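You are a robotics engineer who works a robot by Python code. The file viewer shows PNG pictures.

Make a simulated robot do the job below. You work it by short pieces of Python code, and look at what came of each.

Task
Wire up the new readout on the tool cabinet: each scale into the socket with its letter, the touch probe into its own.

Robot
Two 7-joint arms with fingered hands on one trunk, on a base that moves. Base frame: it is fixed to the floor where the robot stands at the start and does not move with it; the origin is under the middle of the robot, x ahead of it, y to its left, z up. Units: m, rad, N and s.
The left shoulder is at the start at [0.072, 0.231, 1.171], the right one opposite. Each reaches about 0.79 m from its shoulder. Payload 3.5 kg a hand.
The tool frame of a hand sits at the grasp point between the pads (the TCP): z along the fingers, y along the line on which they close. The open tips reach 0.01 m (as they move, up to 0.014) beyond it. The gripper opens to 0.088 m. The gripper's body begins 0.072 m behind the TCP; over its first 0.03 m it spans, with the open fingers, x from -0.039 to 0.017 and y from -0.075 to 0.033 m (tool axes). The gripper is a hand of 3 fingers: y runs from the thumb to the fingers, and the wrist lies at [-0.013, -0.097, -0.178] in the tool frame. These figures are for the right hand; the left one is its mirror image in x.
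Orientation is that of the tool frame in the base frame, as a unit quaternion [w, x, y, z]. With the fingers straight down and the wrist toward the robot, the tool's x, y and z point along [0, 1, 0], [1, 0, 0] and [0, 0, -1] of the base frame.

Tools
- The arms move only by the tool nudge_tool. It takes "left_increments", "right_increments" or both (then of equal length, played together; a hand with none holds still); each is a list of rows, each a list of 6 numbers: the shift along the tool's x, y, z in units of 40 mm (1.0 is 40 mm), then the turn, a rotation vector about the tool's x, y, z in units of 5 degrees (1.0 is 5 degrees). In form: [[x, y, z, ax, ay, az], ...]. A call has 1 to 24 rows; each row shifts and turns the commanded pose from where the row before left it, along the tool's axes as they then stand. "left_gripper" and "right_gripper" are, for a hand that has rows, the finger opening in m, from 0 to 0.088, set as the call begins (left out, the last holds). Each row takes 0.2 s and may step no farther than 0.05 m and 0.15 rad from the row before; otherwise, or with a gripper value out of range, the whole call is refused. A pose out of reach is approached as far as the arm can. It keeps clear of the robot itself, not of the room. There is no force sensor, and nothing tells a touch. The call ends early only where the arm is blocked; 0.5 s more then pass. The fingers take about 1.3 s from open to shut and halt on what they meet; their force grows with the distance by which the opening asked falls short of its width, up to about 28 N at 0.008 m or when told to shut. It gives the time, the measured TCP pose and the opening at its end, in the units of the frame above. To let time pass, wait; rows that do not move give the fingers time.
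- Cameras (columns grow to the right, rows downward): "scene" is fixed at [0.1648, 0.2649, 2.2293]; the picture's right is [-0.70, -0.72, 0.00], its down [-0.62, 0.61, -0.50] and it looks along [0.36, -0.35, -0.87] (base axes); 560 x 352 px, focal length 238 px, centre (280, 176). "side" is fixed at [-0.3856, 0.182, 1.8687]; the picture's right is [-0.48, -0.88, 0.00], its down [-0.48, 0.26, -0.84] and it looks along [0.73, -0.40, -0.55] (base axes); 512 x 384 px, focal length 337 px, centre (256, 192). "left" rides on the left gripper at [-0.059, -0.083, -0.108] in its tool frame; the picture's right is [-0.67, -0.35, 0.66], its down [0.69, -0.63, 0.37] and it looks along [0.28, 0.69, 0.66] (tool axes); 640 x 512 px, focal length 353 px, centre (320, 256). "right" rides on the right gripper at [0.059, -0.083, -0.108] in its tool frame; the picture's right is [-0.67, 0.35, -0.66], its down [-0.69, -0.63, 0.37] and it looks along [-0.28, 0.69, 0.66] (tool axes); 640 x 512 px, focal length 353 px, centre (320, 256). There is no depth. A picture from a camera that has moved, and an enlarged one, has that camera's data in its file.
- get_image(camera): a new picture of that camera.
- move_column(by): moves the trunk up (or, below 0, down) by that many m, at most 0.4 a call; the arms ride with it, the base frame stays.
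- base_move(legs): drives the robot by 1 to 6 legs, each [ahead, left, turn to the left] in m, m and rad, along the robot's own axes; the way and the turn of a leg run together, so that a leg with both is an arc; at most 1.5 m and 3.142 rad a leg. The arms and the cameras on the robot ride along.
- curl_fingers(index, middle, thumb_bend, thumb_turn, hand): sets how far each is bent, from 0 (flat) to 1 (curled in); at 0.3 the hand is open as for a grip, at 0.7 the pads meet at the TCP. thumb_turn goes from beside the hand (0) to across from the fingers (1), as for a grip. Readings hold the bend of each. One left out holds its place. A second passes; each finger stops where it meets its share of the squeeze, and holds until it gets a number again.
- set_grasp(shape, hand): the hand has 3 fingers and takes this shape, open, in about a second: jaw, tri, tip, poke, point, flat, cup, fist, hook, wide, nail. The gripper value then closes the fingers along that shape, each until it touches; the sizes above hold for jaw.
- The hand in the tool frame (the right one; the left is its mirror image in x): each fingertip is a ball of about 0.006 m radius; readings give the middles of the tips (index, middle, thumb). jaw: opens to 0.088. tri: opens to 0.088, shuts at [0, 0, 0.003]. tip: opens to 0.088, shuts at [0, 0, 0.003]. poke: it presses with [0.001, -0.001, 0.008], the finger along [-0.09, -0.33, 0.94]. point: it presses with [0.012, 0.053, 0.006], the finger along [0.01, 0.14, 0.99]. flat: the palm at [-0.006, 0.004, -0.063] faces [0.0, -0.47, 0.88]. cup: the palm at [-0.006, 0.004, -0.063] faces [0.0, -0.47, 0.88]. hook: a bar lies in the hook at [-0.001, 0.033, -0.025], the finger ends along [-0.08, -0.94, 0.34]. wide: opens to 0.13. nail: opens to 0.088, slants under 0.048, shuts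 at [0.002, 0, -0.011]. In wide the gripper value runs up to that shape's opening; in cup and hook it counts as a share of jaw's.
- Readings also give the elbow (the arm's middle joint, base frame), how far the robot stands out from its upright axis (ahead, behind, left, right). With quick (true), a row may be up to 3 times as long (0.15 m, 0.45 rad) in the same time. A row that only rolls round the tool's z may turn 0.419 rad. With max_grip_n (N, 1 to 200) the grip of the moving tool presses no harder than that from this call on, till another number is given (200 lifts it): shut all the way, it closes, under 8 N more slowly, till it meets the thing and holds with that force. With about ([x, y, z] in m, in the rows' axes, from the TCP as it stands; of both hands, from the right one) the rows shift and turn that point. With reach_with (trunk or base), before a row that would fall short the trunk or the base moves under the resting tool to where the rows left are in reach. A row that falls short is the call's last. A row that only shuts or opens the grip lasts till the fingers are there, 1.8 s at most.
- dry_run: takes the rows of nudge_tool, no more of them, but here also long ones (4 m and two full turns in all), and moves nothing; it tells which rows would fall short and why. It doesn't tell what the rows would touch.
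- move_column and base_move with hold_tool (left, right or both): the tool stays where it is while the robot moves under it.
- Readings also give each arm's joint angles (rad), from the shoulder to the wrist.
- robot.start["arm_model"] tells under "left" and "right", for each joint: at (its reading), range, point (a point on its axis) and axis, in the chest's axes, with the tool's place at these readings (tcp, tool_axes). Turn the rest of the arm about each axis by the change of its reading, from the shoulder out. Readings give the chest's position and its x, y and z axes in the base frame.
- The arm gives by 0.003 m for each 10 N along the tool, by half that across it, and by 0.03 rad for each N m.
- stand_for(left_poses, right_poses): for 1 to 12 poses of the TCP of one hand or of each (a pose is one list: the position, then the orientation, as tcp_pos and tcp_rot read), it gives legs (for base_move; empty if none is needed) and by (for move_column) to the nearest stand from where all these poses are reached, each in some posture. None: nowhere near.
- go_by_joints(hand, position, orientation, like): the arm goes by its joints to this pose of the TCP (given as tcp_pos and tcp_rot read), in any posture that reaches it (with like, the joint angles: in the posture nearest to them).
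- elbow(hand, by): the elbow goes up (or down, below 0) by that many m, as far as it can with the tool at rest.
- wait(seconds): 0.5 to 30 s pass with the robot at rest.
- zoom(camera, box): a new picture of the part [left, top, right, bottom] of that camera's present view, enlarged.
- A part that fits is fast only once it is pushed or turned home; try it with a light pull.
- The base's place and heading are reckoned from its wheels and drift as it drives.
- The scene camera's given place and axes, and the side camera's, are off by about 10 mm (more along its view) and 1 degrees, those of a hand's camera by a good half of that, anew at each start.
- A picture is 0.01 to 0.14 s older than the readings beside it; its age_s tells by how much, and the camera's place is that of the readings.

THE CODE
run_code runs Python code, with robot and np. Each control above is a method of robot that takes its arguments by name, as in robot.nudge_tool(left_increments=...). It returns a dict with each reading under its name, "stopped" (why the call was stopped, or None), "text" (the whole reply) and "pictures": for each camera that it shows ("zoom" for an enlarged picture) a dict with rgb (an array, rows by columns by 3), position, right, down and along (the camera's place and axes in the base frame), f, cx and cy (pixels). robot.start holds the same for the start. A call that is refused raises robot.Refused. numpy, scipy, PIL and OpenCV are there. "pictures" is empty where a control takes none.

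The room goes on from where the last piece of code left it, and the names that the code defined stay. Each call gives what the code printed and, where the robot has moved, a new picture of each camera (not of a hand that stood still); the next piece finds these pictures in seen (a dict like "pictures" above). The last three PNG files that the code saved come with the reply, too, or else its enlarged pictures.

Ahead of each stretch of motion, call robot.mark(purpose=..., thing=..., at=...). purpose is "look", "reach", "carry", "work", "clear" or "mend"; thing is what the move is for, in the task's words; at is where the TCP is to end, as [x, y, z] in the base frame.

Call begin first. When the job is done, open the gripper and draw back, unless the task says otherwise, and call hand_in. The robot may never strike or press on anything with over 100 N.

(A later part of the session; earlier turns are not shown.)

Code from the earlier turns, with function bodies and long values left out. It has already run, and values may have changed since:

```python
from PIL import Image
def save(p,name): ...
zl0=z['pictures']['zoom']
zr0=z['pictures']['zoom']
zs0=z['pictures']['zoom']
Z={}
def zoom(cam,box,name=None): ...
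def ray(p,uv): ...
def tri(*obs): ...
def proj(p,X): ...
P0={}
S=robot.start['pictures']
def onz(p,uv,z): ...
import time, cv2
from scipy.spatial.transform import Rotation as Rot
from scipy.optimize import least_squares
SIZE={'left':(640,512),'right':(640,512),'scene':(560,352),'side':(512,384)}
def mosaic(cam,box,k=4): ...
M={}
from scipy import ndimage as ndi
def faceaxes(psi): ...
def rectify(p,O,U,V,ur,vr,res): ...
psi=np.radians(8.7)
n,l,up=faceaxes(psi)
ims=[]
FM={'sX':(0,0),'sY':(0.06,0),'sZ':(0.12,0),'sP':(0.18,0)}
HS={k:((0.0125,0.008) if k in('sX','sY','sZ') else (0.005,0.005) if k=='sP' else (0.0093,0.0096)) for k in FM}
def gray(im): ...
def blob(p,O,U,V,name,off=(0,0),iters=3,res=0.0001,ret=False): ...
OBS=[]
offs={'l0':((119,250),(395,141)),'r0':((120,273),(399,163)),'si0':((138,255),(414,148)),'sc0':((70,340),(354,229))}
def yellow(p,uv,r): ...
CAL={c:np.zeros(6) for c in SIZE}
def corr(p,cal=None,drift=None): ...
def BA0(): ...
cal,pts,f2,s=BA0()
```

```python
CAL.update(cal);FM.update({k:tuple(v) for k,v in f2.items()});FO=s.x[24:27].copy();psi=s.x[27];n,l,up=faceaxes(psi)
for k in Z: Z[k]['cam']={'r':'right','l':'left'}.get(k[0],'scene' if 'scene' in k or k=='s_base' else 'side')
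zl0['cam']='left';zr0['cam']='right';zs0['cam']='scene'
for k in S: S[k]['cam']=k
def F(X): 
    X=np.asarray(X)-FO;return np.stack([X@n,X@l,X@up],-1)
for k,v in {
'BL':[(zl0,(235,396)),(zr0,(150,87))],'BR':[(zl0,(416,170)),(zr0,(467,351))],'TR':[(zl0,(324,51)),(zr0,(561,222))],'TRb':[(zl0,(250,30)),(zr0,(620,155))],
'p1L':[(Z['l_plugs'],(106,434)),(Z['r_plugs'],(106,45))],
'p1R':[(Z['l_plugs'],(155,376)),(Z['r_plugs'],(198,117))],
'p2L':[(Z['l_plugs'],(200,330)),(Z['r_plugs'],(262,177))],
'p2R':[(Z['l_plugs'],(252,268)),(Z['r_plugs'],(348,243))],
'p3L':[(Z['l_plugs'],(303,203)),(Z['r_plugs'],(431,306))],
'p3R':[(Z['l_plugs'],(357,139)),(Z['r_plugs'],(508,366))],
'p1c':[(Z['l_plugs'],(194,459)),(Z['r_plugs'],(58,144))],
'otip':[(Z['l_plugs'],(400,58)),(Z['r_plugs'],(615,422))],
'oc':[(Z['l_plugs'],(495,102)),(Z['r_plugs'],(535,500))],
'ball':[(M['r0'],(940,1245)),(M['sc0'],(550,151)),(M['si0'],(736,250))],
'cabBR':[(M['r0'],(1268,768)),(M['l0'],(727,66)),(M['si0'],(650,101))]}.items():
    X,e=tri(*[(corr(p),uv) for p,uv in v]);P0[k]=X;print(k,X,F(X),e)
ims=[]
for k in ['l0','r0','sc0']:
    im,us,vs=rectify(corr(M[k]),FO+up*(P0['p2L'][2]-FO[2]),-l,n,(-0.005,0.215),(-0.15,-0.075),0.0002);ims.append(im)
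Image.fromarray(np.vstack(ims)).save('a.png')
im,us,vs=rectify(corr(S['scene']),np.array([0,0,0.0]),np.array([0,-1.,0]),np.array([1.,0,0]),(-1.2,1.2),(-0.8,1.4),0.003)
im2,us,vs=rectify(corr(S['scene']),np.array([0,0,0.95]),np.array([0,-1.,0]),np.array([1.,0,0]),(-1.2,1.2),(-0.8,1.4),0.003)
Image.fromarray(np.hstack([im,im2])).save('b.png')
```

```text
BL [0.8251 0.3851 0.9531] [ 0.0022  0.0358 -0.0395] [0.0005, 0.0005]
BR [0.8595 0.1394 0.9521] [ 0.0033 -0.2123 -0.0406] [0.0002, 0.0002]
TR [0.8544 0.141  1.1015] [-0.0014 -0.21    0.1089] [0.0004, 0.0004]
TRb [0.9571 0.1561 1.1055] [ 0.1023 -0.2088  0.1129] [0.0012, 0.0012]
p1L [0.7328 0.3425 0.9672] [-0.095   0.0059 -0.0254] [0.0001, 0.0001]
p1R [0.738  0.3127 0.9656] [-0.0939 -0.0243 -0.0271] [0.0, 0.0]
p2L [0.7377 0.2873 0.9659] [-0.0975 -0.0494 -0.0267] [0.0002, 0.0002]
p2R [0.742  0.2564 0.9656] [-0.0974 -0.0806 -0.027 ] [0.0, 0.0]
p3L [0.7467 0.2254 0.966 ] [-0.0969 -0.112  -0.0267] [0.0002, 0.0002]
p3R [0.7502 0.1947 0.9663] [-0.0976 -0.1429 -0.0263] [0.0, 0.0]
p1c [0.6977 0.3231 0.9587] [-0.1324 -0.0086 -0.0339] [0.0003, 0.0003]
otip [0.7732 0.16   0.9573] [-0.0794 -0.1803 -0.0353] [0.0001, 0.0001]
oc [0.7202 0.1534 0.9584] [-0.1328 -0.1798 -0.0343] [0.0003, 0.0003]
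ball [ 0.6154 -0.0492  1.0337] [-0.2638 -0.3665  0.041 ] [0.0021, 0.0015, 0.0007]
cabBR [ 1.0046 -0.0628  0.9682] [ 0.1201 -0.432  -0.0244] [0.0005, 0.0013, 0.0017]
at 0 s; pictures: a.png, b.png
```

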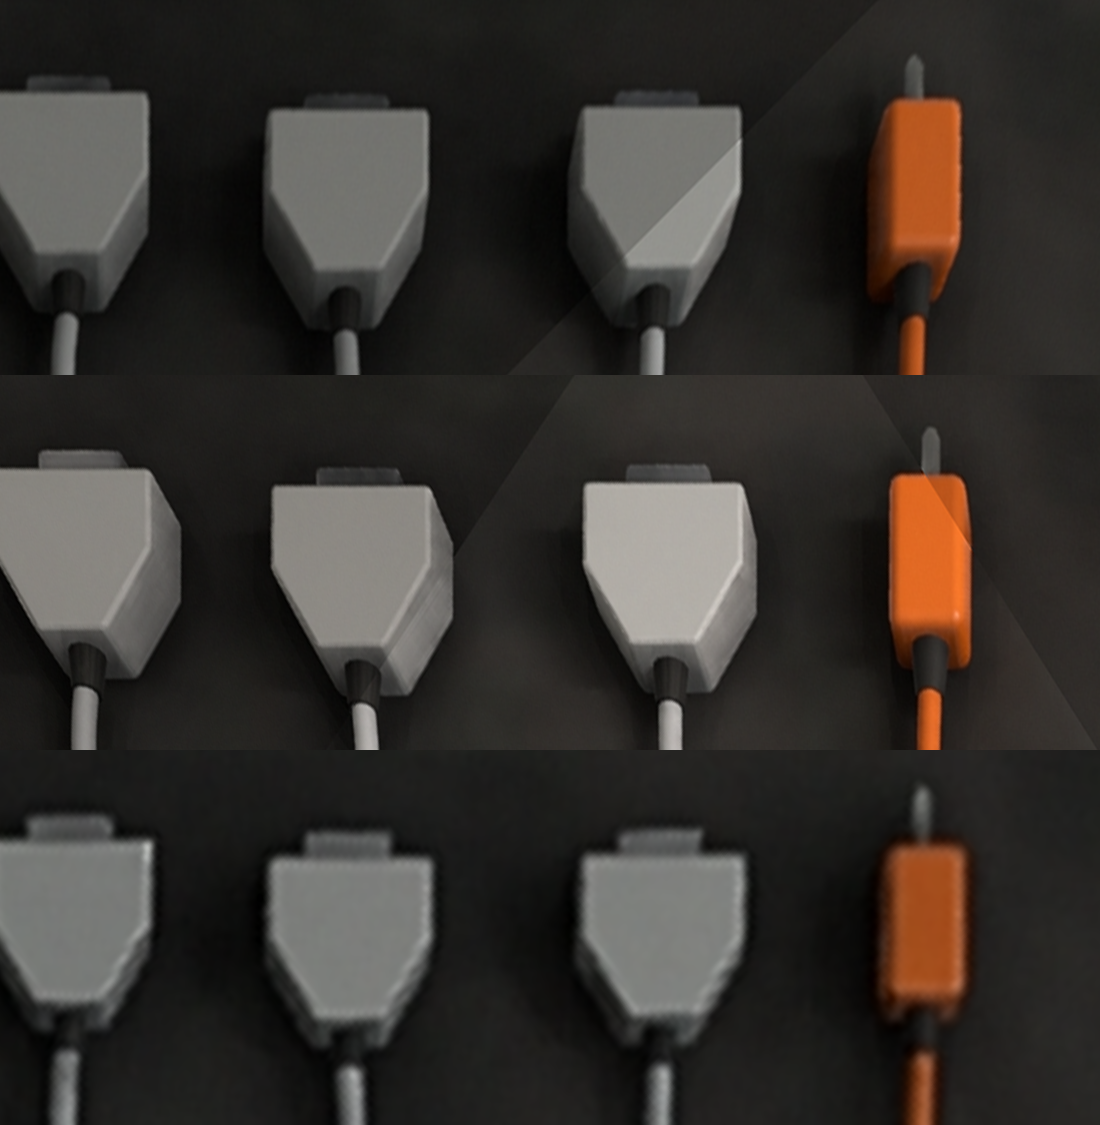

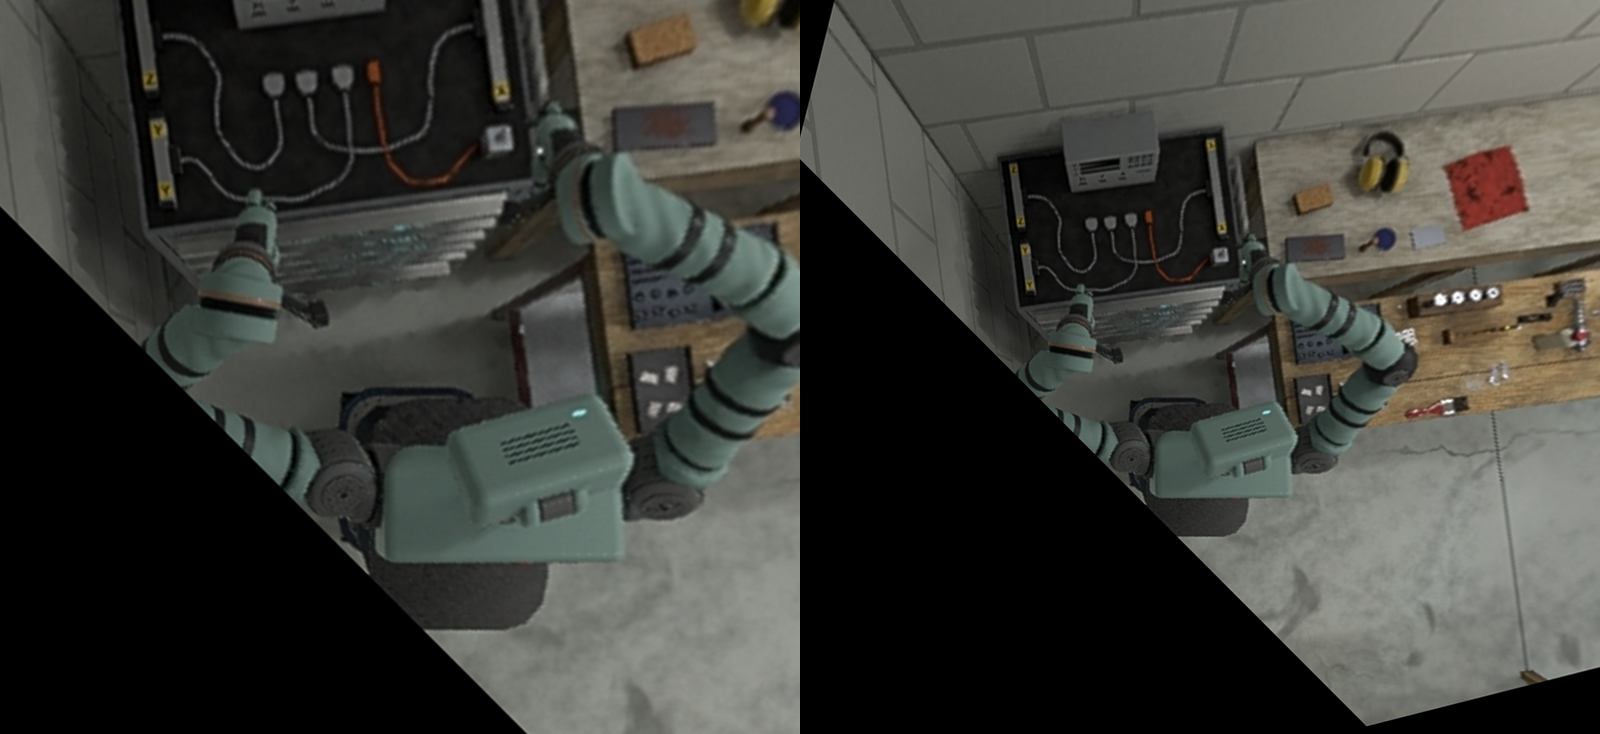

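```python
AM=robot.start['arm_model']
R_=dict(robot.start)
def q2R(q): return Rot.from_quat([q[1],q[2],q[3],q[0]]).as_matrix()
def R2q(R):
    q=Rot.from_matrix(R).as_quat();return [float(q[3]),float(q[0]),float(q[1]),float(q[2])]
def fk(h,q):
    m=AM[h];R=np.eye(3);t=np.zeros(3);ps=[]
    for i in range(7):
        a=np.array(m['axis'][i]);a/=np.linalg.norm(a);p=np.array(m['point'][i]);ps.append(R@p+t)
        Ri=Rot.from_rotvec(a*(q[i]-m['at'][i])).as_matrix();t=R@(p-Ri@p)+t;R=R@Ri
    return R@np.array(m['tcp'])+t,R@np.array(m['tool_axes']).T,np.array(ps)
def chest(r,leg=(0,0,0),dz=0):
    c=np.array(r['chest position']);A=np.array(r['chest axes']).T
    Rz=Rot.from_rotvec([0,0,leg[2]]).as_matrix();return Rz@c+[leg[0],leg[1],dz],Rz@A
def ik(h,ch,pos,R,q0,w=0.01):
    c,A=ch;pl=A.T@(pos-c);Rl=A.T@R;rg=np.array(AM[h]['range'])
    def res(q):
        p,Rr,_=fk(h,q);return np.concatenate([(p-pl)*5,Rot.from_matrix(Rr.T@Rl).as_rotvec(),w*(q-q0)])
    s=least_squares(res,np.clip(q0,rg[:,0]+0.021,rg[:,1]-0.021),bounds=(rg[:,0]+0.02,rg[:,1]-0.02))
    return s.x,np.linalg.norm(s.fun[:6])
def toolR(psi,theta,ysign):
    n,l,up=faceaxes(psi);z=n*np.sin(theta)-up*np.cos(theta);y=ysign*l;return np.stack([np.cross(y,z),y,z],1)
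def W(a,b,c): return FO+a*n+b*l+c*up
p,Rr,ps=fk('left',np.array(R_['left_joint angles']));c,A=chest(R_);print(c+A@p,R_['left_tcp_pos'],(c+ps@A.T))
def follow(h,ch,q,poses,N=8):
    out=[];p0,R0,_=fk(h,q);p0=ch[0]+ch[1]@p0;R0=ch[1]@R0
    for p1,R1 in poses:
        rv=Rot.from_matrix(R0.T@R1).as_rotvec();em=0
        for k in range(1,N+1):
            q,e=ik(h,ch,p0+(p1-p0)*k/N,R0@Rot.from_rotvec(rv*k/N).as_matrix(),q);em=max(em,e)
        out.append((q.copy(),em,ch[0]+fk(h,q)[2]@ch[1].T));p0,R0=p1,R1
    return out
for h,ys,th in [('left',1,45),('right',-1,45),('left',-1,30),('right',1,30)]:
  for leg in [(0.17,0.0,0),(0.17,0.12,0.134),(0.17,0.22,0.134)]:
    ch=chest(R_,leg);Rt=toolR(psi,np.radians(th),ys)
    o=follow(h,ch,np.array(R_[h+'_joint angles']),[(W(-0.106,-0.065,-0.034),Rt),(W(-0.005,0,0),Rt),(W(-0.106,-0.18,-0.034),Rt),(W(-0.005,-0.175,0),Rt)],6)
    print(h,ys,leg)
    for q,e,ps in o: print('   ',q.round(2),round(e,3),'elbow',ps[3].round(2),'w',ps[5].round(2))
```

```text
[0.3539 0.3159 1.3532] [0.357, 0.3167, 1.3512] [[0.0511 0.1735 1.1435]
 [0.0712 0.2315 1.1713]
 [0.0934 0.3117 1.2066]
 [0.156  0.4856 1.3121]
 [0.1945 0.4506 1.3928]
 [0.2567 0.3288 1.5307]
 [0.2899 0.3287 1.4869]]
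left 1 (0.17, 0.0, 0)
    [ 0.68  0.24 -0.22  1.88  0.4  -2.54  2.98] 0.121 elbow [0.41 0.28 0.91] w [0.61 0.16 1.08]
    [ 0.91  0.49 -0.21  1.52  0.5  -2.21  2.85] 0.0 elbow [0.47 0.34 0.98] w [0.7  0.23 1.11]
    [ 0.8  -0.08 -0.26  1.64  0.08 -2.48  2.98] 0.0 elbow [0.42 0.18 0.92] w [0.63 0.04 1.08]
    [ 1.13  0.05 -0.2   1.19  0.17 -2.25  2.96] 0.0 elbow [0.5  0.19 1.  ] w [0.73 0.06 1.11]
left 1 (0.17, 0.12, 0.134)
    [ 2.36  0.2  -2.55  1.3   2.45 -1.13  2.98] 0.479 elbow [0.47 0.29 1.31] w [0.68 0.19 1.14]
    [ 2.15  0.26 -2.55  0.94  2.29 -1.24  2.98] 0.45 elbow [0.5  0.33 1.26] w [0.75 0.25 1.15]
    [ 2.33 -0.09 -2.55  0.98  2.66 -1.28  2.98] 0.449 elbow [0.46 0.22 1.27] w [0.68 0.08 1.14]
    [ 1.86 -0.27 -2.55  0.05  2.43 -1.63  2.98] 0.42 elbow [0.47 0.21 1.12] w [0.73 0.08 1.12]
left 1 (0.17, 0.22, 0.134)
    [ 2.41 -0.05 -2.55  1.14  2.66 -1.2   2.98] 0.467 elbow [0.45 0.32 1.29] w [0.66 0.2  1.14]
    [ 1.83 -0.19 -2.55  0.05  2.46 -1.72  2.98] 0.445 elbow [0.48 0.34 1.12] w [0.75 0.23 1.12]
    [ 2.03 -0.38 -2.55  0.24  2.7  -1.66  2.98] 0.43 elbow [0.45 0.27 1.15] w [0.67 0.1  1.12]
    [ 1.91 -0.37 -2.55  0.05  2.45 -1.56  2.98] 0.391 elbow [0.45 0.28 1.13] w [0.69 0.12 1.13]
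right -1 (0.17, 0.0, 0)
    [ 1.91 -0.38 -1.57  0.56 -2.77  1.82 -0.72] 0.36 elbow [ 0.45 -0.01  1.14] w [0.55 0.25 1.09]
    [ 1.94 -0.38 -1.57  0.39 -2.62  1.41 -0.68] 0.746 elbow [ 0.44 -0.01  1.15] w [0.59 0.24 1.12]
    [ 1.85 -0.38 -1.62  0.4  -2.84  1.97 -0.88] 0.621 elbow [ 0.45 -0.01  1.13] w [0.6  0.23 1.08]
    [ 1.86 -0.35 -1.56  0.2  -2.73  1.57 -0.89] 0.287 elbow [ 0.45 -0.02  1.14] w [0.65 0.19 1.11]
right -1 (0.17, 0.12, 0.134)
    [ 1.92 -0.07 -1.8   0.9  -2.68  2.13 -0.67] 0.0 elbow [0.51 0.09 1.17] w [0.58 0.35 1.08]
    [ 1.86 -0.33 -1.6   0.2  -2.72  1.69 -0.88] 0.271 elbow [0.46 0.14 1.14] w [0.64 0.36 1.11]
    [ 1.73 -0.33 -1.8   0.05 -2.81  2.12 -1.14] 0.398 elbow [0.46 0.13 1.1 ] w [0.67 0.32 1.06]
    [ 1.79 -0.2  -1.73  0.05 -2.64  1.76 -1.09] 0.353 elbow [0.49 0.11 1.13] w [0.72 0.28 1.11]
right -1 (0.17, 0.22, 0.134)
    [ 1.9   0.3  -1.8   1.46 -2.8   2.21 -0.52] 0.0 elbow [0.56 0.09 1.2 ] w [0.58 0.35 1.08]
    [ 1.84 -0.2  -1.7   0.29 -2.71  1.86 -0.97] 0.001 elbow [0.49 0.21 1.14] w [0.68 0.43 1.11]
    [ 1.88  0.64 -1.87  1.79 -2.84  2.11 -0.42] 0.0 elbow [ 0.57 -0.01  1.22] w [0.6  0.23 1.08]
    [ 1.86  0.55 -1.79  1.32 -2.76  1.9  -0.66] 0.0 elbow [0.57 0.02 1.21] w [0.7  0.25 1.11]
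left -1 (0.17, 0.0, 0)
    [ 1.08  1.37 -0.96  1.75  2.01 -0.83 -0.9 ] 0.0 elbow [0.39 0.5  1.14] w [0.64 0.36 1.12]
    [ 1.22  1.16 -0.88  1.11  2.33 -1.21 -1.23] 0.0 elbow [0.45 0.46 1.13] w [0.73 0.43 1.15]
    [ 1.25  1.12 -1.07  1.77  1.66 -0.86 -0.47] 0.0 elbow [0.46 0.45 1.13] w [0.66 0.24 1.12]
    [ 1.38  0.91 -1.    1.22  1.97 -1.04 -0.84] 0.0 elbow [0.5  0.39 1.13] w [0.76 0.26 1.15]
left -1 (0.17, 0.12, 0.134)
    [ 1.11  0.77 -0.74  1.68  1.58 -1.22 -0.46] 0.0 elbow [0.43 0.54 1.05] w [0.64 0.36 1.12]
    [ 1.27  0.69 -0.64  1.12  1.85 -1.34 -0.9 ] 0.0 elbow [0.46 0.51 1.09] w [0.73 0.43 1.15]
    [ 1.25  0.49 -0.84  1.52  1.4  -1.23 -0.29] 0.0 elbow [0.48 0.46 1.05] w [0.66 0.24 1.12]
    [ 1.46  0.32 -0.73  0.89  1.61 -1.21 -0.74] 0.0 elbow [0.51 0.39 1.1 ] w [0.76 0.26 1.15]
left -1 (0.17, 0.22, 0.134)
    [ 1.2   0.53 -0.82  1.62  1.4  -1.27 -0.25] 0.0 elbow [0.47 0.57 1.04] w [0.64 0.36 1.12]
    [ 1.33  0.52 -0.69  1.15  1.67 -1.29 -0.7 ] 0.0 elbow [0.49 0.56 1.08] w [0.73 0.43 1.15]
    [ 1.36  0.22 -0.88  1.32  1.27 -1.23 -0.2 ] 0.0 elbow [0.5  0.47 1.06] w [0.66 0.24 1.12]
    [ 1.62  0.04 -0.71  0.55  1.51 -1.1  -0.79] 0.0 elbow [0.51 0.4  1.13] w [0.76 0.26 1.15]
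right 1 (0.17, 0.0, 0)
    [ 2.17 -0.07 -2.19  1.   -1.58  0.05 -2.98] 0.197 elbow [ 0.49 -0.07  1.23] w [0.63 0.14 1.09]
    [ 2.05 -0.23 -2.24  0.58 -1.58  0.02 -2.98] 0.541 elbow [ 0.47 -0.04  1.18] w [0.65 0.17 1.09]
    [ 2.19  0.17 -2.28  1.14 -2.74 -0.29 -1.73] 0.445 elbow [ 0.51 -0.13  1.26] w [0.68 0.05 1.12]
    [ 1.9  -0.09 -2.31  0.19 -2.84 -0.87 -1.37] 0.105 elbow [ 0.51 -0.08  1.16] w [0.76 0.06 1.15]
right 1 (0.17, 0.12, 0.134)
    [ 2.27  0.35 -2.38  1.45 -1.96 -0.14 -2.54] 0.001 elbow [ 0.53 -0.01  1.3 ] w [0.67 0.16 1.12]
    [ 1.92 -0.07 -2.55  0.2  -2.65 -0.88 -1.26] 0.015 elbow [0.52 0.07 1.16] w [0.76 0.24 1.15]
    [ 2.15  0.74 -2.28  1.66 -2.84 -0.1  -2.04] 0.0 elbow [ 0.54 -0.13  1.3 ] w [0.68 0.05 1.12]
    [ 2.08  0.53 -2.35  1.05 -2.74 -0.57 -1.78] 0.0 elbow [ 0.56 -0.07  1.27] w [0.78 0.07 1.15]
right 1 (0.17, 0.22, 0.134)
    [ 2.2   0.69 -2.32  1.7  -1.97 -0.07 -2.85] 0.001 elbow [ 0.54 -0.01  1.31] w [0.67 0.16 1.12]
    [ 2.18  0.28 -2.55  0.99 -2.36 -0.56 -1.86] 0.0 elbow [0.54 0.1  1.27] w [0.76 0.24 1.15]
    [ 2.18  0.98 -2.41  1.77 -2.53 -0.22 -2.45] 0.0 elbow [ 0.52 -0.1   1.31] w [0.68 0.05 1.12]
    [ 2.14  0.71 -2.51  1.22 -2.47 -0.64 -2.09] 0.0 elbow [ 0.55 -0.02  1.29] w [0.78 0.07 1.15]
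at 0 s; pictures: none, as the robot has not moved
```

```python
rng=np.random.default_rng(0)
def sols(h,ch,pos,R,N=40):
    rg=np.array(AM[h]['range']);out=[]
    for i in range(N):
        q0=rng.uniform(rg[:,0]*0.8,rg[:,1]*0.8);q,e=ik(h,ch,pos,R,q0,w=0.001)
        if e<0.002:
            m=np.min(np.minimum(q-rg[:,0],rg[:,1]-q));el=ch[0]+ch[1]@fk(h,q)[2][3];out.append((m,q,el))
    return sorted(out,key=lambda t:-t[0])
for h,ys,th,leg in [('left',1,45,(0.17,0,0)),('left',1,45,(0.17,-0.06,0.134)),('right',-1,45,(0.2,0.22,0.134))]:
    ch=chest(R_,leg);Rt=toolR(psi,np.radians(th),ys);print(h,leg)
    for m,q,el in sols(h,ch,W(-0.106,-0.065,-0.034),Rt,50)[:22]: print('  ',round(m,2),q.round(2),el.round(2))
def pose(p,R): return [float(v) for v in p]+R2q(R)
Rt=toolR(psi,np.radians(45),1)
ps=[pose(W(-0.106,b,-0.034),Rt) for b in(-0.009,-0.18)]+[pose(W(-0.005,b,0),Rt) for b in(0,-0.175)]
print(robot.stand_for(left_poses=ps)['text'])
Rt=toolR(psi,np.radians(45),-1)
ps=[pose(W(-0.106,b,-0.034),Rt) for b in(-0.009,-0.18)]+[pose(W(-0.005,b,0),Rt) for b in(0,-0.175)]
print(robot.stand_for(right_poses=ps)['text'])
```

```text
left (0.17, 0, 0)
   0.6 [ 1.85  0.95 -1.96  1.91  1.61 -2.01 -2.19] [0.5  0.37 1.23]
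   0.48 [ 0.66  0.08 -0.1   1.88  1.51  2.33 -2.17] [0.4  0.24 0.89]
   0.33 [ 0.66  0.06 -0.09  1.88  0.06 -2.31  2.67] [0.4  0.23 0.89]
   0.3 [ 0.66  0.08 -0.11  1.88  0.09 -2.33  2.7 ] [0.4  0.24 0.89]
   0.26 [ 0.66  0.11 -0.13  1.88  0.14 -2.37  2.74] [0.4  0.24 0.9 ]
   0.21 [ 0.66 -0.19  0.11  1.88  1.49  1.98 -2.14] [0.39 0.16 0.9 ]
   0.19 [ 0.66 -0.21  0.12  1.88 -0.37 -1.96  2.28] [0.39 0.16 0.9 ]
   0.16 [ 0.67 -0.24  0.15  1.88 -0.41 -1.92  2.24] [0.38 0.15 0.9 ]
   0.15 [ 0.67 -0.25  0.16  1.88 -0.43 -1.9   2.23] [0.38 0.15 0.9 ]
   0.15 [ 2.18  0.74 -2.42  1.9  -2.44  1.56  0.02] [0.51 0.3  1.3 ]
   0.15 [ 0.67 -0.26  0.16  1.88 -0.43 -1.9   2.23] [0.38 0.15 0.9 ]
   0.13 [ 0.72  0.37 -0.34  1.89  1.5   2.74 -2.21] [0.42 0.31 0.92]
   0.11 [ 0.67 -0.29  0.19  1.88 -0.48 -1.86  2.19] [0.38 0.14 0.9 ]
   0.11 [ 0.68 -0.29  0.2   1.88 -0.48 -1.85  2.18] [0.38 0.14 0.9 ]
   0.1 [ 0.68  0.19 -0.19  1.88  0.31 -2.48  2.9 ] [0.41 0.27 0.9 ]
   0.03 [ 0.7  -0.37  0.27  1.89 -0.59 -1.74  2.09] [0.38 0.11 0.91]
   0.02 [ 2.25  0.64 -2.55  1.89 -2.31  1.4   0.13] [0.5  0.26 1.32]
   0.02 [ 1.87  0.95 -1.99  1.91 -2.84  1.99 -0.36] [0.5  0.37 1.24]
   0.02 [ 0.7  -0.38  0.28  1.89 -0.6  -1.74  2.09] [0.38 0.11 0.91]
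   0.02 [ 0.7  -0.38  0.28  1.89 -0.6  -1.74  2.09] [0.38 0.11 0.91]
   0.02 [ 0.7  -0.38  0.28  1.89 -0.6  -1.74  2.09] [0.38 0.11 0.91]
   0.02 [ 0.7  -0.38  0.28  1.89 -0.6  -1.74  2.09] [0.38 0.11 0.91]
left (0.17, -0.06, 0.134)
   0.51 [ 1.41  0.95 -1.37  1.8   1.37 -2.22 -2.5 ] [0.44 0.38 1.14]
   0.5 [ 1.4   0.95 -1.35  1.8   1.37 -2.23 -2.5 ] [0.44 0.38 1.13]
   0.49 [ 1.35  0.94 -1.28  1.8   1.35 -2.27 -2.52] [0.44 0.38 1.12]
   0.45 [ 0.78  0.38 -0.35  1.78  1.87  2.41 -1.97] [0.4  0.28 0.94]
   0.39 [ 0.72  0.13 -0.12  1.77  0.13 -2.18  2.61] [0.39 0.22 0.91]
   0.39 [ 1.13  0.85 -0.97  1.8   1.25 -2.44 -2.61] [0.42 0.38 1.06]
   0.34 [ 0.9   0.62 -0.6   1.79  2.08  2.52 -1.77] [0.41 0.34 0.98]
   0.28 [ 0.72 -0.12  0.1   1.77 -0.24 -1.91  2.26] [0.38 0.15 0.9 ]
   0.26 [ 0.72 -0.14  0.11  1.77 -0.27 -1.89  2.24] [0.38 0.14 0.91]
   0.25 [ 1.18  0.88 -1.06  1.8   2.61  2.4  -1.26] [0.43 0.38 1.08]
   0.21 [ 2.01  0.84 -2.19  1.8  -2.65  1.64 -0.24] [0.46 0.31 1.27]
   0.19 [ 1.99  0.85 -2.16  1.8  -2.67  1.66 -0.26] [0.46 0.32 1.26]
   0.19 [ 1.99  0.85 -2.16  1.8  -2.68  1.67 -0.26] [0.46 0.32 1.26]
   0.18 [ 0.74 -0.22  0.19  1.77 -0.37 -1.8   2.14] [0.38 0.12 0.91]
   0.18 [ 0.74 -0.23  0.19  1.77 -0.38 -1.79  2.14] [0.38 0.12 0.91]
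   0.13 [ 2.17  0.7  -2.43  1.79  1.5  -1.4  -2.37] [0.47 0.27 1.3 ]
   0.12 [ 2.17  0.69 -2.44  1.79  1.5  -1.39 -2.37] [0.47 0.27 1.3 ]
   0.12 [ 1.93  0.88 -2.08  1.8  -2.75  1.73 -0.33] [0.46 0.33 1.25]
   0.05 [ 0.77 -0.35  0.33  1.78 -0.54 -1.64  2.  ] [0.38 0.09 0.92]
   0.02 [ 0.79 -0.38  0.36  1.78 -0.57 -1.6   1.96] [0.38 0.08 0.92]
   0.02 [ 2.23  0.62 -2.55  1.79 -2.34  1.28  0.06] [0.47 0.24 1.31]
   0.02 [ 0.79 -0.38  0.36  1.78 -0.57 -1.6   1.96] [0.38 0.08 0.92]
right (0.2, 0.22, 0.134)
   0.5 [ 2.16  0.2  -2.07  1.56 -2.31  1.87 -0.17] [0.56 0.13 1.26]
   0.32 [ 2.3   0.1  -2.24  1.55 -2.01  1.61 -0.04] [0.53 0.16 1.29]
   0.32 [ 2.31  0.1  -2.25  1.55 -1.99  1.6  -0.04] [0.53 0.17 1.29]
   0.29 [ 2.33  0.08 -2.28  1.55 -1.95  1.56 -0.02] [0.52 0.17 1.29]
   0.14 [ 2.45 -0.04 -2.43  1.54 -1.68  1.34  0.03] [0.49 0.2  1.3 ]
   0.03 [ 0.85 -0.25 -0.5   1.54  0.27 -2.74 -2.97] [0.46 0.14 0.93]
   0.02 [ 1.91  0.3  -1.78  1.56 -2.84  2.31 -0.5 ] [0.59 0.09 1.21]
   0.02 [ 1.7   0.32 -1.54  1.57  2.84  2.75 -0.97] [0.6  0.07 1.15]
   0.02 [ 0.85 -0.26 -0.5   1.54  0.26 -2.72 -2.98] [0.46 0.14 0.93]
   0.02 [ 0.87 -0.22 -0.53  1.54  0.42 -2.84 -2.84] [0.46 0.13 0.93]
   0.02 [ 1.91  0.3  -1.77  1.56 -2.84  2.31 -0.5 ] [0.59 0.09 1.21]
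   0.02 [ 1.66  0.32 -1.5   1.57  2.71  2.84 -1.08] [0.6  0.07 1.14]
   0.02 [ 1.66  0.32 -1.5   1.57  2.71  2.84 -1.08] [0.6  0.07 1.14]
   0.02 [ 2.54 -0.16 -2.55  1.54 -1.46  1.17  0.03] [0.46 0.23 1.3 ]
   0.02 [ 0.87 -0.22 -0.53  1.54  0.42 -2.84 -2.84] [0.46 0.13 0.93]
   0.02 [ 0.85 -0.26 -0.5   1.54  0.26 -2.72 -2.98] [0.46 0.14 0.93]
   0.02 [ 0.87 -0.22 -0.53  1.54  0.42 -2.84 -2.84] [0.46 0.13 0.93]
   0.02 [ 1.7   0.32 -1.54  1.57  2.84  2.75 -0.97] [0.6  0.07 1.15]
   0.02 [ 0.78 -0.38 -0.39  1.53  1.12  2.44 -2.03] [0.43 0.16 0.93]
   0.02 [ 0.78 -0.38 -0.39  1.53  1.12  2.44 -2.03] [0.43 0.16 0.93]
   0.02 [ 0.78 -0.38 -0.39  1.53  1.12  2.44 -2.03] [0.43 0.16 0.93]
   0.02 [ 0.78 -0.38 -0.39  1.53  1.12  2.44 -2.03] [0.43 0.16 0.93]
legs: [[0.225, 0.0, 0.0]]
by: 0.0
legs: [[0.15, 0.225, 0.0], [0.0, 0.0, 0.524]]
by: -0.1
at 0 s; pictures: scene, side
```

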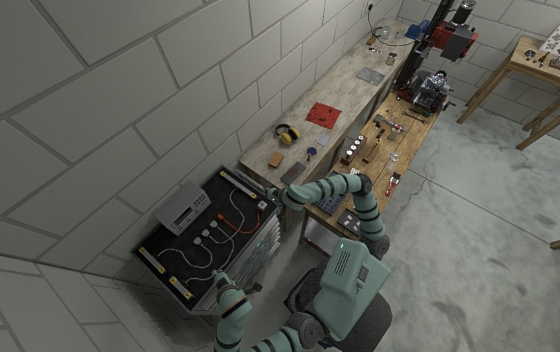

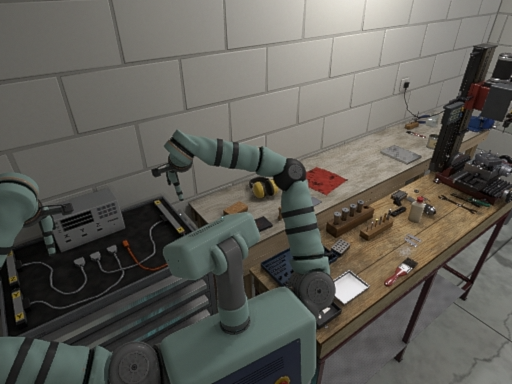

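```python
def ikm(h,ch,pos,R,q0):
    c,A=ch;pl=A.T@(pos-c);Rl=A.T@R;rg=np.array(AM[h]['range']);mid=rg.mean(1);hw=(rg[:,1]-rg[:,0])/2
    def res(q):
        p,Rr,_=fk(h,q);return np.concatenate([(p-pl)*5,Rot.from_matrix(Rr.T@Rl).as_rotvec(),0.01*((q-mid)/hw)**4])
    s=least_squares(res,q0,bounds=(rg[:,0]+0.02,rg[:,1]-0.02));q=s.x
    return q,np.linalg.norm(s.fun[:6]),np.min(np.minimum(q-rg[:,0],rg[:,1]-q))
Rt=toolR(psi,np.radians(45),1)
for leg in [(0.16,0,0),(0.2,0,0),(0.19,0,0.134)]:
    ch=chest(R_,leg);q=np.array([1.85,0.95,-1.96,1.91,1.61,-2.01,-2.19]);print(leg)
    for P in [(-0.16,-0.065,0.2),(-0.13,-0.065,0.04),(-0.106,-0.065,-0.034),(-0.005,0,0),(-0.106,-0.127,-0.034),(-0.005,-0.058,0),(-0.106,-0.009,-0.034),(-0.005,-0.117,0),(-0.106,-0.18,-0.034),(-0.005,-0.175,0)]:
        q,e,m=ikm('left',ch,W(*P),Rt,q);ps=ch[0]+fk('left',q)[2]@ch[1].T
        print('  ',P,q.round(2),round(e,4),round(m,2),'elbow',ps[3].round(2),ps[4].round(2),ps[5].round(2))
# joint-space path from the present posture
ch=chest(R_,(0.2,0,0));q0=np.array(R_['left_joint angles']);q1,_,_=ikm('left',ch,W(-0.16,-0.065,0.16),Rt,np.array([1.85,0.95,-1.96,1.91,1.61,-2.01,-2.19]))
for t in np.linspace(0,1,9):
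    p,Rr,ps=fk('left',q0+(q1-q0)*t);print(round(t,2),(ch[0]+ch[1]@p).round(2),'cam',(ch[0]+ch[1]@(p+Rr@[-0.059,-0.083,-0.108])).round(2),'elb',(ch[0]+ch[1]@ps[3]).round(2))
c_=corr(S['scene'])
# left wall: room corner and floor line
zoom('scene',[0,150,280,326],'s_wall')
```

```text
(0.16, 0, 0)
   (-0.16, -0.065, 0.2) [ 2.36  1.18 -1.84  2.01  2.18 -2.33 -2.35] 0.0001 0.5 elbow [0.41 0.39 1.35] [0.47 0.32 1.35] [0.56 0.15 1.31]
   (-0.13, -0.065, 0.04) [ 1.95  1.06 -1.84  2.01  1.79 -2.18 -2.2 ] 0.0 0.5 elbow [0.47 0.39 1.27] [0.53 0.32 1.23] [0.59 0.15 1.15]
   (-0.106, -0.065, -0.034) [ 1.73  0.97 -1.8   1.87  1.59 -2.11 -2.23] 0.0 0.64 elbow [0.49 0.38 1.21] [0.55 0.32 1.17] [0.61 0.16 1.08]
   (-0.005, 0, 0) [ 1.72  1.02 -1.75  1.49  1.38 -1.75 -2.76] 0.0001 0.24 elbow [0.49 0.4  1.21] [0.57 0.36 1.18] [0.7  0.23 1.11]
   (-0.106, -0.127, -0.034) [ 1.81  0.78 -1.84  1.76  1.72 -2.13 -2.15] 0.0 0.72 elbow [0.52 0.33 1.21] [0.57 0.26 1.17] [0.62 0.1  1.08]
   (-0.005, -0.058, 0) [ 1.72  0.88 -1.7   1.42  1.46 -1.87 -2.68] 0.0001 0.32 elbow [0.51 0.36 1.2 ] [0.59 0.31 1.17] [0.71 0.18 1.11]
   (-0.106, -0.009, -0.034) [ 1.64  1.15 -1.74  1.94  1.45 -2.05 -2.35] 0.0 0.58 elbow [0.46 0.43 1.2 ] [0.52 0.37 1.16] [0.6  0.21 1.08]
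   (-0.005, -0.117, 0) [ 1.73  0.72 -1.67  1.31  1.52 -1.96 -2.63] 0.0001 0.37 elbow [0.52 0.31 1.19] [0.6  0.26 1.17] [0.72 0.12 1.11]
   (-0.106, -0.18, -0.034) [ 1.85  0.61 -1.86  1.63  1.81 -2.14 -2.13] 0.0 0.71 elbow [0.53 0.27 1.21] [0.58 0.2  1.17] [0.63 0.04 1.08]
   (-0.005, -0.175, 0) [ 1.74  0.55 -1.64  1.15  1.57 -2.02 -2.62] 0.0001 0.39 elbow [0.53 0.26 1.18] [0.61 0.21 1.16] [0.73 0.06 1.11]
(0.2, 0, 0)
   (-0.16, -0.065, 0.2) [ 2.46  1.23 -1.89  2.16  2.28 -2.36 -2.25] 0.0001 0.36 elbow [0.43 0.4  1.37] [0.49 0.32 1.36] [0.56 0.15 1.31]
   (-0.13, -0.065, 0.04) [ 2.03  1.1  -1.92  2.17  1.86 -2.21 -2.06] 0.0 0.34 elbow [0.5  0.39 1.28] [0.55 0.32 1.24] [0.59 0.15 1.15]
   (-0.106, -0.065, -0.034) [ 1.79  1.01 -1.88  2.04  1.66 -2.17 -2.06] 0.0 0.47 elbow [0.53 0.39 1.22] [0.57 0.32 1.18] [0.61 0.16 1.08]
   (-0.005, 0, 0) [ 1.69  1.12 -1.72  1.7   1.41 -1.88 -2.63] 0.0001 0.37 elbow [0.51 0.42 1.21] [0.59 0.37 1.18] [0.7  0.23 1.11]
   (-0.106, -0.127, -0.034) [ 1.88  0.8  -1.92  1.93  1.8  -2.16 -1.99] 0.0 0.59 elbow [0.55 0.33 1.23] [0.59 0.25 1.18] [0.62 0.1  1.08]
   (-0.005, -0.058, 0) [ 1.72  0.97 -1.7   1.64  1.51 -1.99 -2.53] 0.0001 0.47 elbow [0.53 0.38 1.21] [0.61 0.33 1.18] [0.71 0.18 1.11]
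   (-0.106, -0.009, -0.034) [ 1.66  1.2  -1.79  2.1   1.51 -2.14 -2.2 ] 0.0 0.41 elbow [0.49 0.44 1.21] [0.54 0.37 1.17] [0.6  0.21 1.08]
   (-0.005, -0.117, 0) [ 1.76  0.81 -1.71  1.54  1.61 -2.06 -2.45] 0.0 0.55 elbow [0.56 0.33 1.21] [0.62 0.27 1.18] [0.72 0.12 1.11]
   (-0.106, -0.18, -0.034) [ 1.93  0.62 -1.93  1.8   1.9  -2.15 -1.97] 0.0 0.64 elbow [0.56 0.27 1.24] [0.6  0.2  1.19] [0.63 0.04 1.08]
   (-0.005, -0.175, 0) [ 1.8   0.63 -1.72  1.4   1.69 -2.1  -2.42] 0.0 0.59 elbow [0.57 0.28 1.2 ] [0.64 0.22 1.18] [0.73 0.06 1.11]
(0.19, 0, 0.134)
   (-0.16, -0.065, 0.2) [ 2.36  1.05 -1.77  2.    2.18 -2.29 -2.37] 0.0001 0.52 elbow [0.41 0.39 1.36] [0.47 0.32 1.36] [0.56 0.15 1.31]
   (-0.13, -0.065, 0.04) [ 2.    0.91 -1.84  2.    1.8  -2.15 -2.2 ] 0.0 0.52 elbow [0.47 0.39 1.27] [0.53 0.32 1.24] [0.59 0.15 1.15]
   (-0.106, -0.065, -0.034) [ 1.79  0.82 -1.82  1.86  1.61 -2.1  -2.22] 0.0 0.66 elbow [0.5  0.38 1.21] [0.55 0.32 1.17] [0.61 0.16 1.08]
   (-0.005, 0, 0) [ 1.76  0.87 -1.76  1.47  1.4  -1.75 -2.75] 0.0001 0.25 elbow [0.49 0.4  1.21] [0.57 0.36 1.18] [0.7  0.23 1.11]
   (-0.106, -0.127, -0.034) [ 1.86  0.62 -1.85  1.74  1.73 -2.11 -2.15] 0.0 0.72 elbow [0.52 0.32 1.22] [0.57 0.25 1.18] [0.62 0.1  1.08]
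   (-0.005, -0.058, 0) [ 1.76  0.73 -1.7   1.4   1.47 -1.88 -2.68] 0.0001 0.33 elbow [0.51 0.36 1.2 ] [0.59 0.31 1.18] [0.71 0.18 1.11]
   (-0.106, -0.009, -0.034) [ 1.71  0.99 -1.77  1.93  1.47 -2.05 -2.33] 0.0 0.59 elbow [0.47 0.43 1.2 ] [0.53 0.37 1.16] [0.6  0.21 1.08]
   (-0.005, -0.117, 0) [ 1.77  0.57 -1.67  1.29  1.53 -1.96 -2.63] 0.0001 0.37 elbow [0.52 0.31 1.19] [0.6  0.26 1.17] [0.72 0.12 1.11]
   (-0.106, -0.18, -0.034) [ 1.9   0.46 -1.85  1.6   1.82 -2.12 -2.14] 0.0 0.72 elbow [0.53 0.27 1.22] [0.58 0.2  1.18] [0.63 0.04 1.08]
   (-0.005, -0.175, 0) [ 1.79  0.39 -1.64  1.12  1.57 -2.01 -2.62] 0.0001 0.38 elbow [0.53 0.26 1.18] [0.61 0.21 1.16] [0.73 0.06 1.11]
0.0 [0.55 0.32 1.35] cam [0.47 0.26 1.46] elb [0.36 0.49 1.31]
0.12 [0.57 0.32 1.33] cam [0.47 0.26 1.42] elb [0.37 0.48 1.32]
0.25 [0.59 0.32 1.3 ] cam [0.48 0.27 1.38] elb [0.38 0.47 1.32]
0.38 [0.62 0.32 1.29] cam [0.5  0.29 1.37] elb [0.4  0.46 1.33]
0.5 [0.64 0.32 1.27] cam [0.53 0.29 1.37] elb [0.41 0.45 1.33]
0.62 [0.66 0.3  1.25] cam [0.57 0.29 1.36] elb [0.42 0.44 1.34]
0.75 [0.68 0.29 1.22] cam [0.61 0.26 1.35] elb [0.43 0.42 1.34]
0.88 [0.68 0.27 1.19] cam [0.64 0.22 1.32] elb [0.44 0.41 1.35]
1.0 [0.68 0.26 1.15] cam [0.65 0.18 1.27] elb [0.44 0.4  1.35]
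at 0 s; pictures: 034_zoom.png
```

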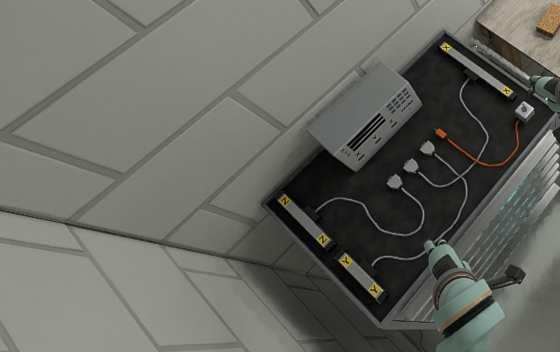

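```python
print(q0,q1)
for t in np.linspace(0,1,9):
    q=q0+(q1-q0)*t
    p,Rr,ps=fk('left',q);print(q.round(2),(ch[0]+ch[1]@p).round(2),(ch[1]@Rr).T.round(2).tolist())
cw=corr(Z['s_wall']|{'cam':'scene'})
for uv in [(0,210),(130,235),(250,258)]:
    o,d=ray(cw,uv);t=(0.14-(o-FO)@n)/(d@n);print(o+t*d,F(o+t*d))
for uv in [(262,203),(383,330),(446,30)]: print(onz(cw,uv,0.968),F(onz(cw,uv,0.968)))
```

```text
[ 2.208  1.634 -0.92   1.773  2.861 -2.552  1.77 ] [ 2.3823  1.2119 -1.9134  2.2157  2.1936 -2.3139 -2.176 ]
[ 2.21  1.63 -0.92  1.77  2.86 -2.55  1.77] [0.55 0.32 1.35] [[-0.0, 1.0, -0.0], [1.0, 0.0, 0.0], [0.0, -0.0, -1.0]]
[ 2.23  1.58 -1.04  1.83  2.78 -2.52  1.28] [0.57 0.32 1.33] [[0.37, 0.86, 0.36], [0.93, -0.34, -0.14], [0.01, 0.38, -0.92]]
[ 2.25  1.53 -1.17  1.88  2.69 -2.49  0.78] [0.59 0.32 1.3 ] [[0.69, 0.47, 0.56], [0.71, -0.57, -0.41], [0.12, 0.68, -0.72]]
[ 2.27  1.48 -1.29  1.94  2.61 -2.46  0.29] [0.62 0.32 1.29] [[0.86, -0.05, 0.51], [0.39, -0.58, -0.71], [0.33, 0.81, -0.48]]
[ 2.3   1.42 -1.42  1.99  2.53 -2.43 -0.2 ] [0.64 0.32 1.27] [[0.81, -0.53, 0.23], [0.03, -0.36, -0.93], [0.58, 0.77, -0.28]]
[ 2.32  1.37 -1.54  2.05  2.44 -2.4  -0.7 ] [0.66 0.3  1.25] [[0.55, -0.82, -0.18], [-0.27, 0.03, -0.96], [0.79, 0.58, -0.2]]
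[ 2.34  1.32 -1.67  2.11  2.36 -2.37 -1.19] [0.68 0.29 1.22] [[0.13, -0.81, -0.57], [-0.42, 0.47, -0.77], [0.9, 0.34, -0.28]]
[ 2.36  1.26 -1.79  2.16  2.28 -2.34 -1.68] [0.68 0.27 1.19] [[-0.33, -0.54, -0.78], [-0.37, 0.83, -0.41], [0.87, 0.15, -0.48]]
[ 2.38  1.21 -1.91  2.22  2.19 -2.31 -2.18] [0.68 0.26 1.15] [[-0.7, -0.09, -0.71], [-0.13, 0.99, -0.0], [0.7, 0.09, -0.71]]
[0.9129 0.7653 1.4534] [0.14   0.4009 0.4607]
[0.9138 0.7592 1.1989] [0.14   0.3947 0.2063]
[0.9151 0.7489 0.7811] [ 0.14    0.3843 -0.2115]
[0.92   0.6006 0.968 ] [ 0.125   0.2367 -0.0246]
[0.4598 0.5421 0.968 ] [-0.3389  0.2402 -0.0246]
[ 1.005  -0.0672  0.968 ] [ 0.1199 -0.4365 -0.0246]
at 0 s; pictures: none, as the robot has not moved
```

```python
def show(r,keys=('left_tcp_pos','left_tcp_rot','left_gripper_width','left_bend','left_fingertips','left_joint angles','left_elbow','chest position','robot x, y, heading','clock')):
    global R_
    R_=r
    print('stopped:',r['stopped'])
    for k in keys: print(' ',k,r.get(k))
robot.mark(purpose='reach',thing="X scale's plug",at=[float(v) for v in W(-0.106,-0.065,-0.034)])
r=robot.base_move(legs=[[0.19,0,0]]);print(r['text'])
r=robot.set_grasp(shape='tip',hand='left');show(r)
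```

```text
clock: 2.1
left_tcp_pos: [0.5558, 0.3171, 1.3505]
left_tcp_rot: [0.0, 0.708, 0.706, -0.003]
left_gripper_width: 0.0876
left_shape: jaw
left_bend: [0.3, 0.3, 0.3, 0.97]
left_fingertips: [[-0.0045, 0.0485, 0.0019], [0.0089, 0.0498, 0.0037], [0.0003, -0.0494, 0.0012]]
left_joint angles: [2.208, 1.632, -0.92, 1.77, 2.861, -2.553, 1.77]
left_elbow: [0.3502, 0.485, 1.3143]
right_tcp_pos: [0.6621, -0.009, 1.3229]
right_tcp_rot: [-0.001, 0.708, 0.706, -0.002]
right_gripper_width: 0.0874
right_shape: jaw
right_bend: [0.3, 0.3, 0.3, 0.97]
right_fingertips: [[0.0054, 0.0495, 0.0027], [-0.0091, 0.0503, 0.0026], [0.0001, -0.05, 0.001]]
right_joint angles: [2.56, 0.785, -1.522, 1.381, -1.92, 1.902, -2.618]
right_elbow: [0.4454, -0.2711, 1.4138]
trunk travel left (down, up): [-0.225, 0.23]
robot x, y, heading: [0.1919, 0.0021, -0.002]
stands out: [0.534, 0.23, 0.553, 0.334]
chest position: [0.2093, 0.0023, 1.1473]
chest axes: [[0.9895, -0.0025, -0.1444], [0.0024, 1.0, -0.0012], [0.1444, 0.0009, 0.9895]]
stopped: None
  left_tcp_pos [0.5494, 0.317, 1.3515]
  left_tcp_rot [0.001, 0.708, 0.707, -0.001]
  left_gripper_width 0.0881
  left_bend [0.3, 0.92, 0.33, 0.97]
  left_fingertips [[-0.0004, 0.0486, 0.0023], [0.0072, -0.0034, -0.0381], [0.0003, -0.0494, 0.0012]]
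  left_joint angles [2.21, 1.634, -0.92, 1.772, 2.862, -2.553, 1.77]
  left_elbow [0.3482, 0.4833, 1.3142]
  chest position [0.2068, 0.0015, 1.1482]
  robot x, y, heading [0.1917, 0.0021, -0.002]
  clock 3.0
at 3 s; pictures: scene, right, left, side
```

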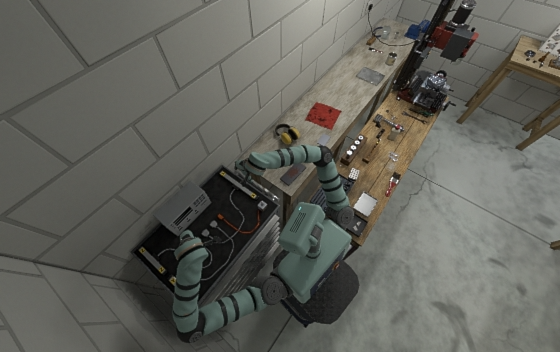

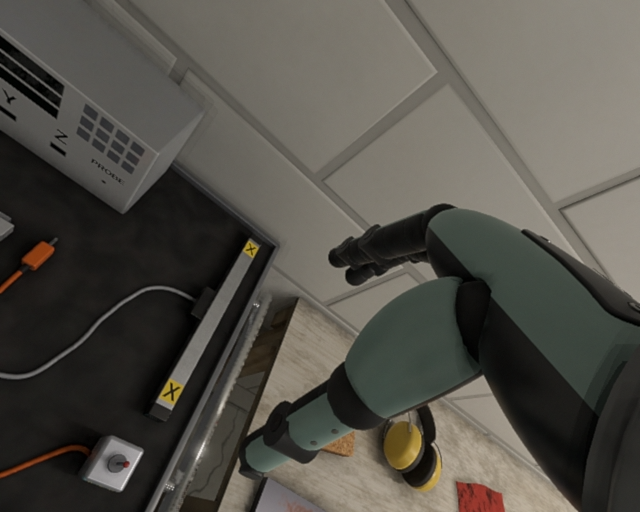

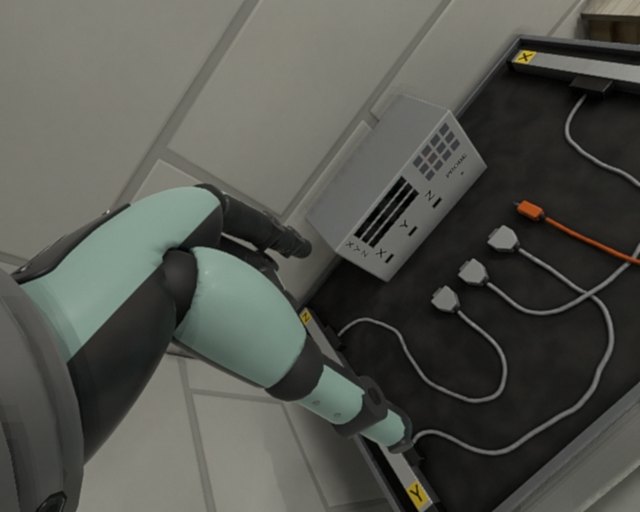

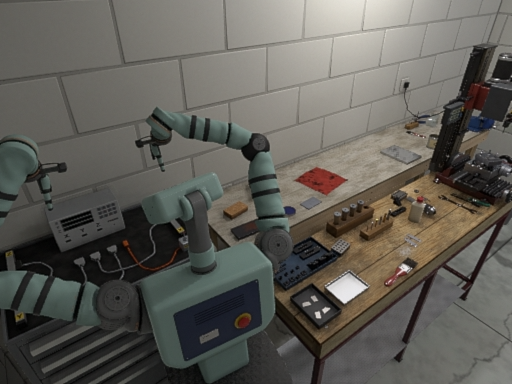

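```python
M['l1']=mosaic('left',[330,40,640,424]);M['r1']=mosaic('right',[0,60,320,444])
for k in M: M[k]['stand']=0
M['l1']['stand']=M['r1']['stand']=1
M['l1']['tool']=(np.array(R_['left_tcp_pos']),q2R(R_['left_tcp_rot']))
def facemarks(k,names,off=(0,0),p=None,verbose=True):
    p=corr(M[k]) if p is None else p;out=[]
    for nm in names:
        r=blob(p,FO,-l,up,nm,np.array(off))
        if r is None: print('none',nm);continue
        out.append((k,nm,r[0],0.4))
        if verbose: print(k,nm,r[0].round(1),((r[1]-FM[nm])*1000).round(2),round(r[2],1),(np.array(r[3])*1000).round(2))
    return out
OBS+=facemarks('l1',list(FM));OBS+=facemarks('r1',[k for k in FM if k not in('sX','sY')])
for k,nm,r_ in [('l1','Xf',60),('r1','Xf',50),('r1','Xn',70)]:
    uv=proj(corr(M[k]),pts[nm]);c=yellow(M[k],uv,r_);OBS.append((k,nm,c,0.7));print(k,nm,uv,c)
Rt=toolR(psi,np.radians(45),1)
ch=chest(R_);Pa=W(-0.15,-0.065,0.07)
q1,e,m=ikm('left',ch,Pa,Rt,np.array([1.95,1.06,-1.84,2.01,1.79,-2.18,-2.2]));print(q1,e,m)
q0=np.array(R_['left_joint angles'])
for t in np.linspace(0,1,9):
    p,Rr,ps=fk('left',q0+(q1-q0)*t);print(round(t,2),F(ch[0]+ch[1]@p).round(3),'cam',F(ch[0]+ch[1]@(p+Rr@[-0.059,-0.083,-0.108])).round(3))
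save(M['l1'],'a.png')
```

```text
l1 sX [277.7 874.4] [ 1.68 -0.07] 161.6 [18.14  8.9 ]
l1 sY [370.9 765.1] [ 1.78 -0.34] 162.1 [18.19  8.91]
l1 sZ [467.9 651.6] [ 1.88 -0.61] 163.0 [18.26  8.92]
l1 sP [568.8 533.3] [ 2.15 -0.81] 15.1 [3.94 3.66]
l1 k00 [440.3 541.3] [ 1.83 -0.48] 196.5 [14.04 13.89]
l1 k01 [416.6 514.6] [ 1.74 -0.5 ] 196.5 [14.   13.94]
l1 k02 [391.7 486.3] [ 1.72 -0.46] 196.6 [14.03 13.91]
l1 k10 [473.4 501.6] [ 1.85 -0.55] 196.2 [14.1 13.8]
l1 k11 [450.4 473.6] [ 1.85 -0.57] 196.9 [14.09 13.87]
l1 k12 [426.2 444.1] [ 1.83 -0.51] 197.1 [14.06 13.89]
l1 k20 [507.  461.4] [ 1.96 -0.64] 197.5 [14.09 13.9 ]
l1 k21 [484.6 432.2] [ 1.94 -0.61] 197.6 [14.09 13.91]
l1 k22 [461.1 401.5] [ 1.91 -0.58] 197.6 [14.08 13.9 ]
l1 k30 [540.9 420.6] [ 2.07 -0.71] 197.7 [14.1 13.9]
l1 k31 [519.3 390.2] [ 2.03 -0.68] 197.6 [14.08 13.92]
l1 k32 [496.5 358.2] [ 2.01 -0.64] 197.7 [14.09 13.92]
r1 sZ [232.3 357.2] [-1.24 -1.61] 164.8 [18.24  9.01]
r1 sP [414.9 487.6] [-1.08 -1.8 ] 15.7 [4.01 3.74]
r1 k00 [333.7 297.4] [-0.93 -1.38] 197.3 [14.03 13.96]
r1 k01 [347.7 255.3] [-0.95 -1.38] 197.3 [14.01 13.97]
r1 k02 [362.7 210.3] [-0.93 -1.36] 197.1 [14.01 13.97]
r1 k10 [394.7 343.2] [-0.95 -1.48] 197.8 [14.07 13.94]
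r1 k11 [410.4 303.3] [-0.97 -1.49] 197.8 [14.04 13.98]
r1 k12 [427.2 260.6] [-0.95 -1.42] 197.4 [14.04 13.96]
r1 k20 [453.7 387.5] [-0.94 -1.54] 198.1 [14.09 13.94]
r1 k21 [471.1 349.7] [-0.92 -1.54] 197.7 [14.05 13.95]
r1 k22 [489.7 309.5] [-0.89 -1.51] 198.0 [14.1  13.94]
r1 k30 [510.6 430.3] [-0.94 -1.66] 197.4 [14.08 13.91]
r1 k31 [529.6 394.4] [-0.95 -1.58] 197.7 [14.05 13.95]
r1 k32 [550.  356.4] [-0.86 -1.57] 198.8 [14.11 13.97]
l1 Xf [814.5194  74.003 ] [821.9878  68.0429]
r1 Xf [1006.8272  756.7042] [1003.3747  757.7027]
r1 Xn [ 692.1588 1325.7668] [ 686.0667 1328.0853]
[ 2.1334  1.1293 -1.9363  2.2195  1.9546 -2.2335 -2.0628] 5.744596478561801e-05 0.2938089667632173
0.0 [-0.283  0.003  0.362] cam [-0.374 -0.044  0.469]
0.12 [-0.255  0.004  0.325] cam [-0.36  -0.049  0.416]
0.25 [-0.228  0.005  0.294] cam [-0.344 -0.04   0.375]
0.38 [-0.201  0.003  0.266] cam [-0.321 -0.027  0.349]
0.5 [-0.175 -0.007  0.238] cam [-0.288 -0.023  0.333]
0.62 [-0.154 -0.022  0.206] cam [-0.25  -0.035  0.318]
0.75 [-0.141 -0.041  0.166] cam [-0.213 -0.065  0.293]
0.88 [-0.139 -0.057  0.12 ] cam [-0.189 -0.107  0.25 ]
1.0 [-0.15  -0.065  0.07 ] cam [-0.185 -0.148  0.188]
at 3 s; pictures: a.png
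```

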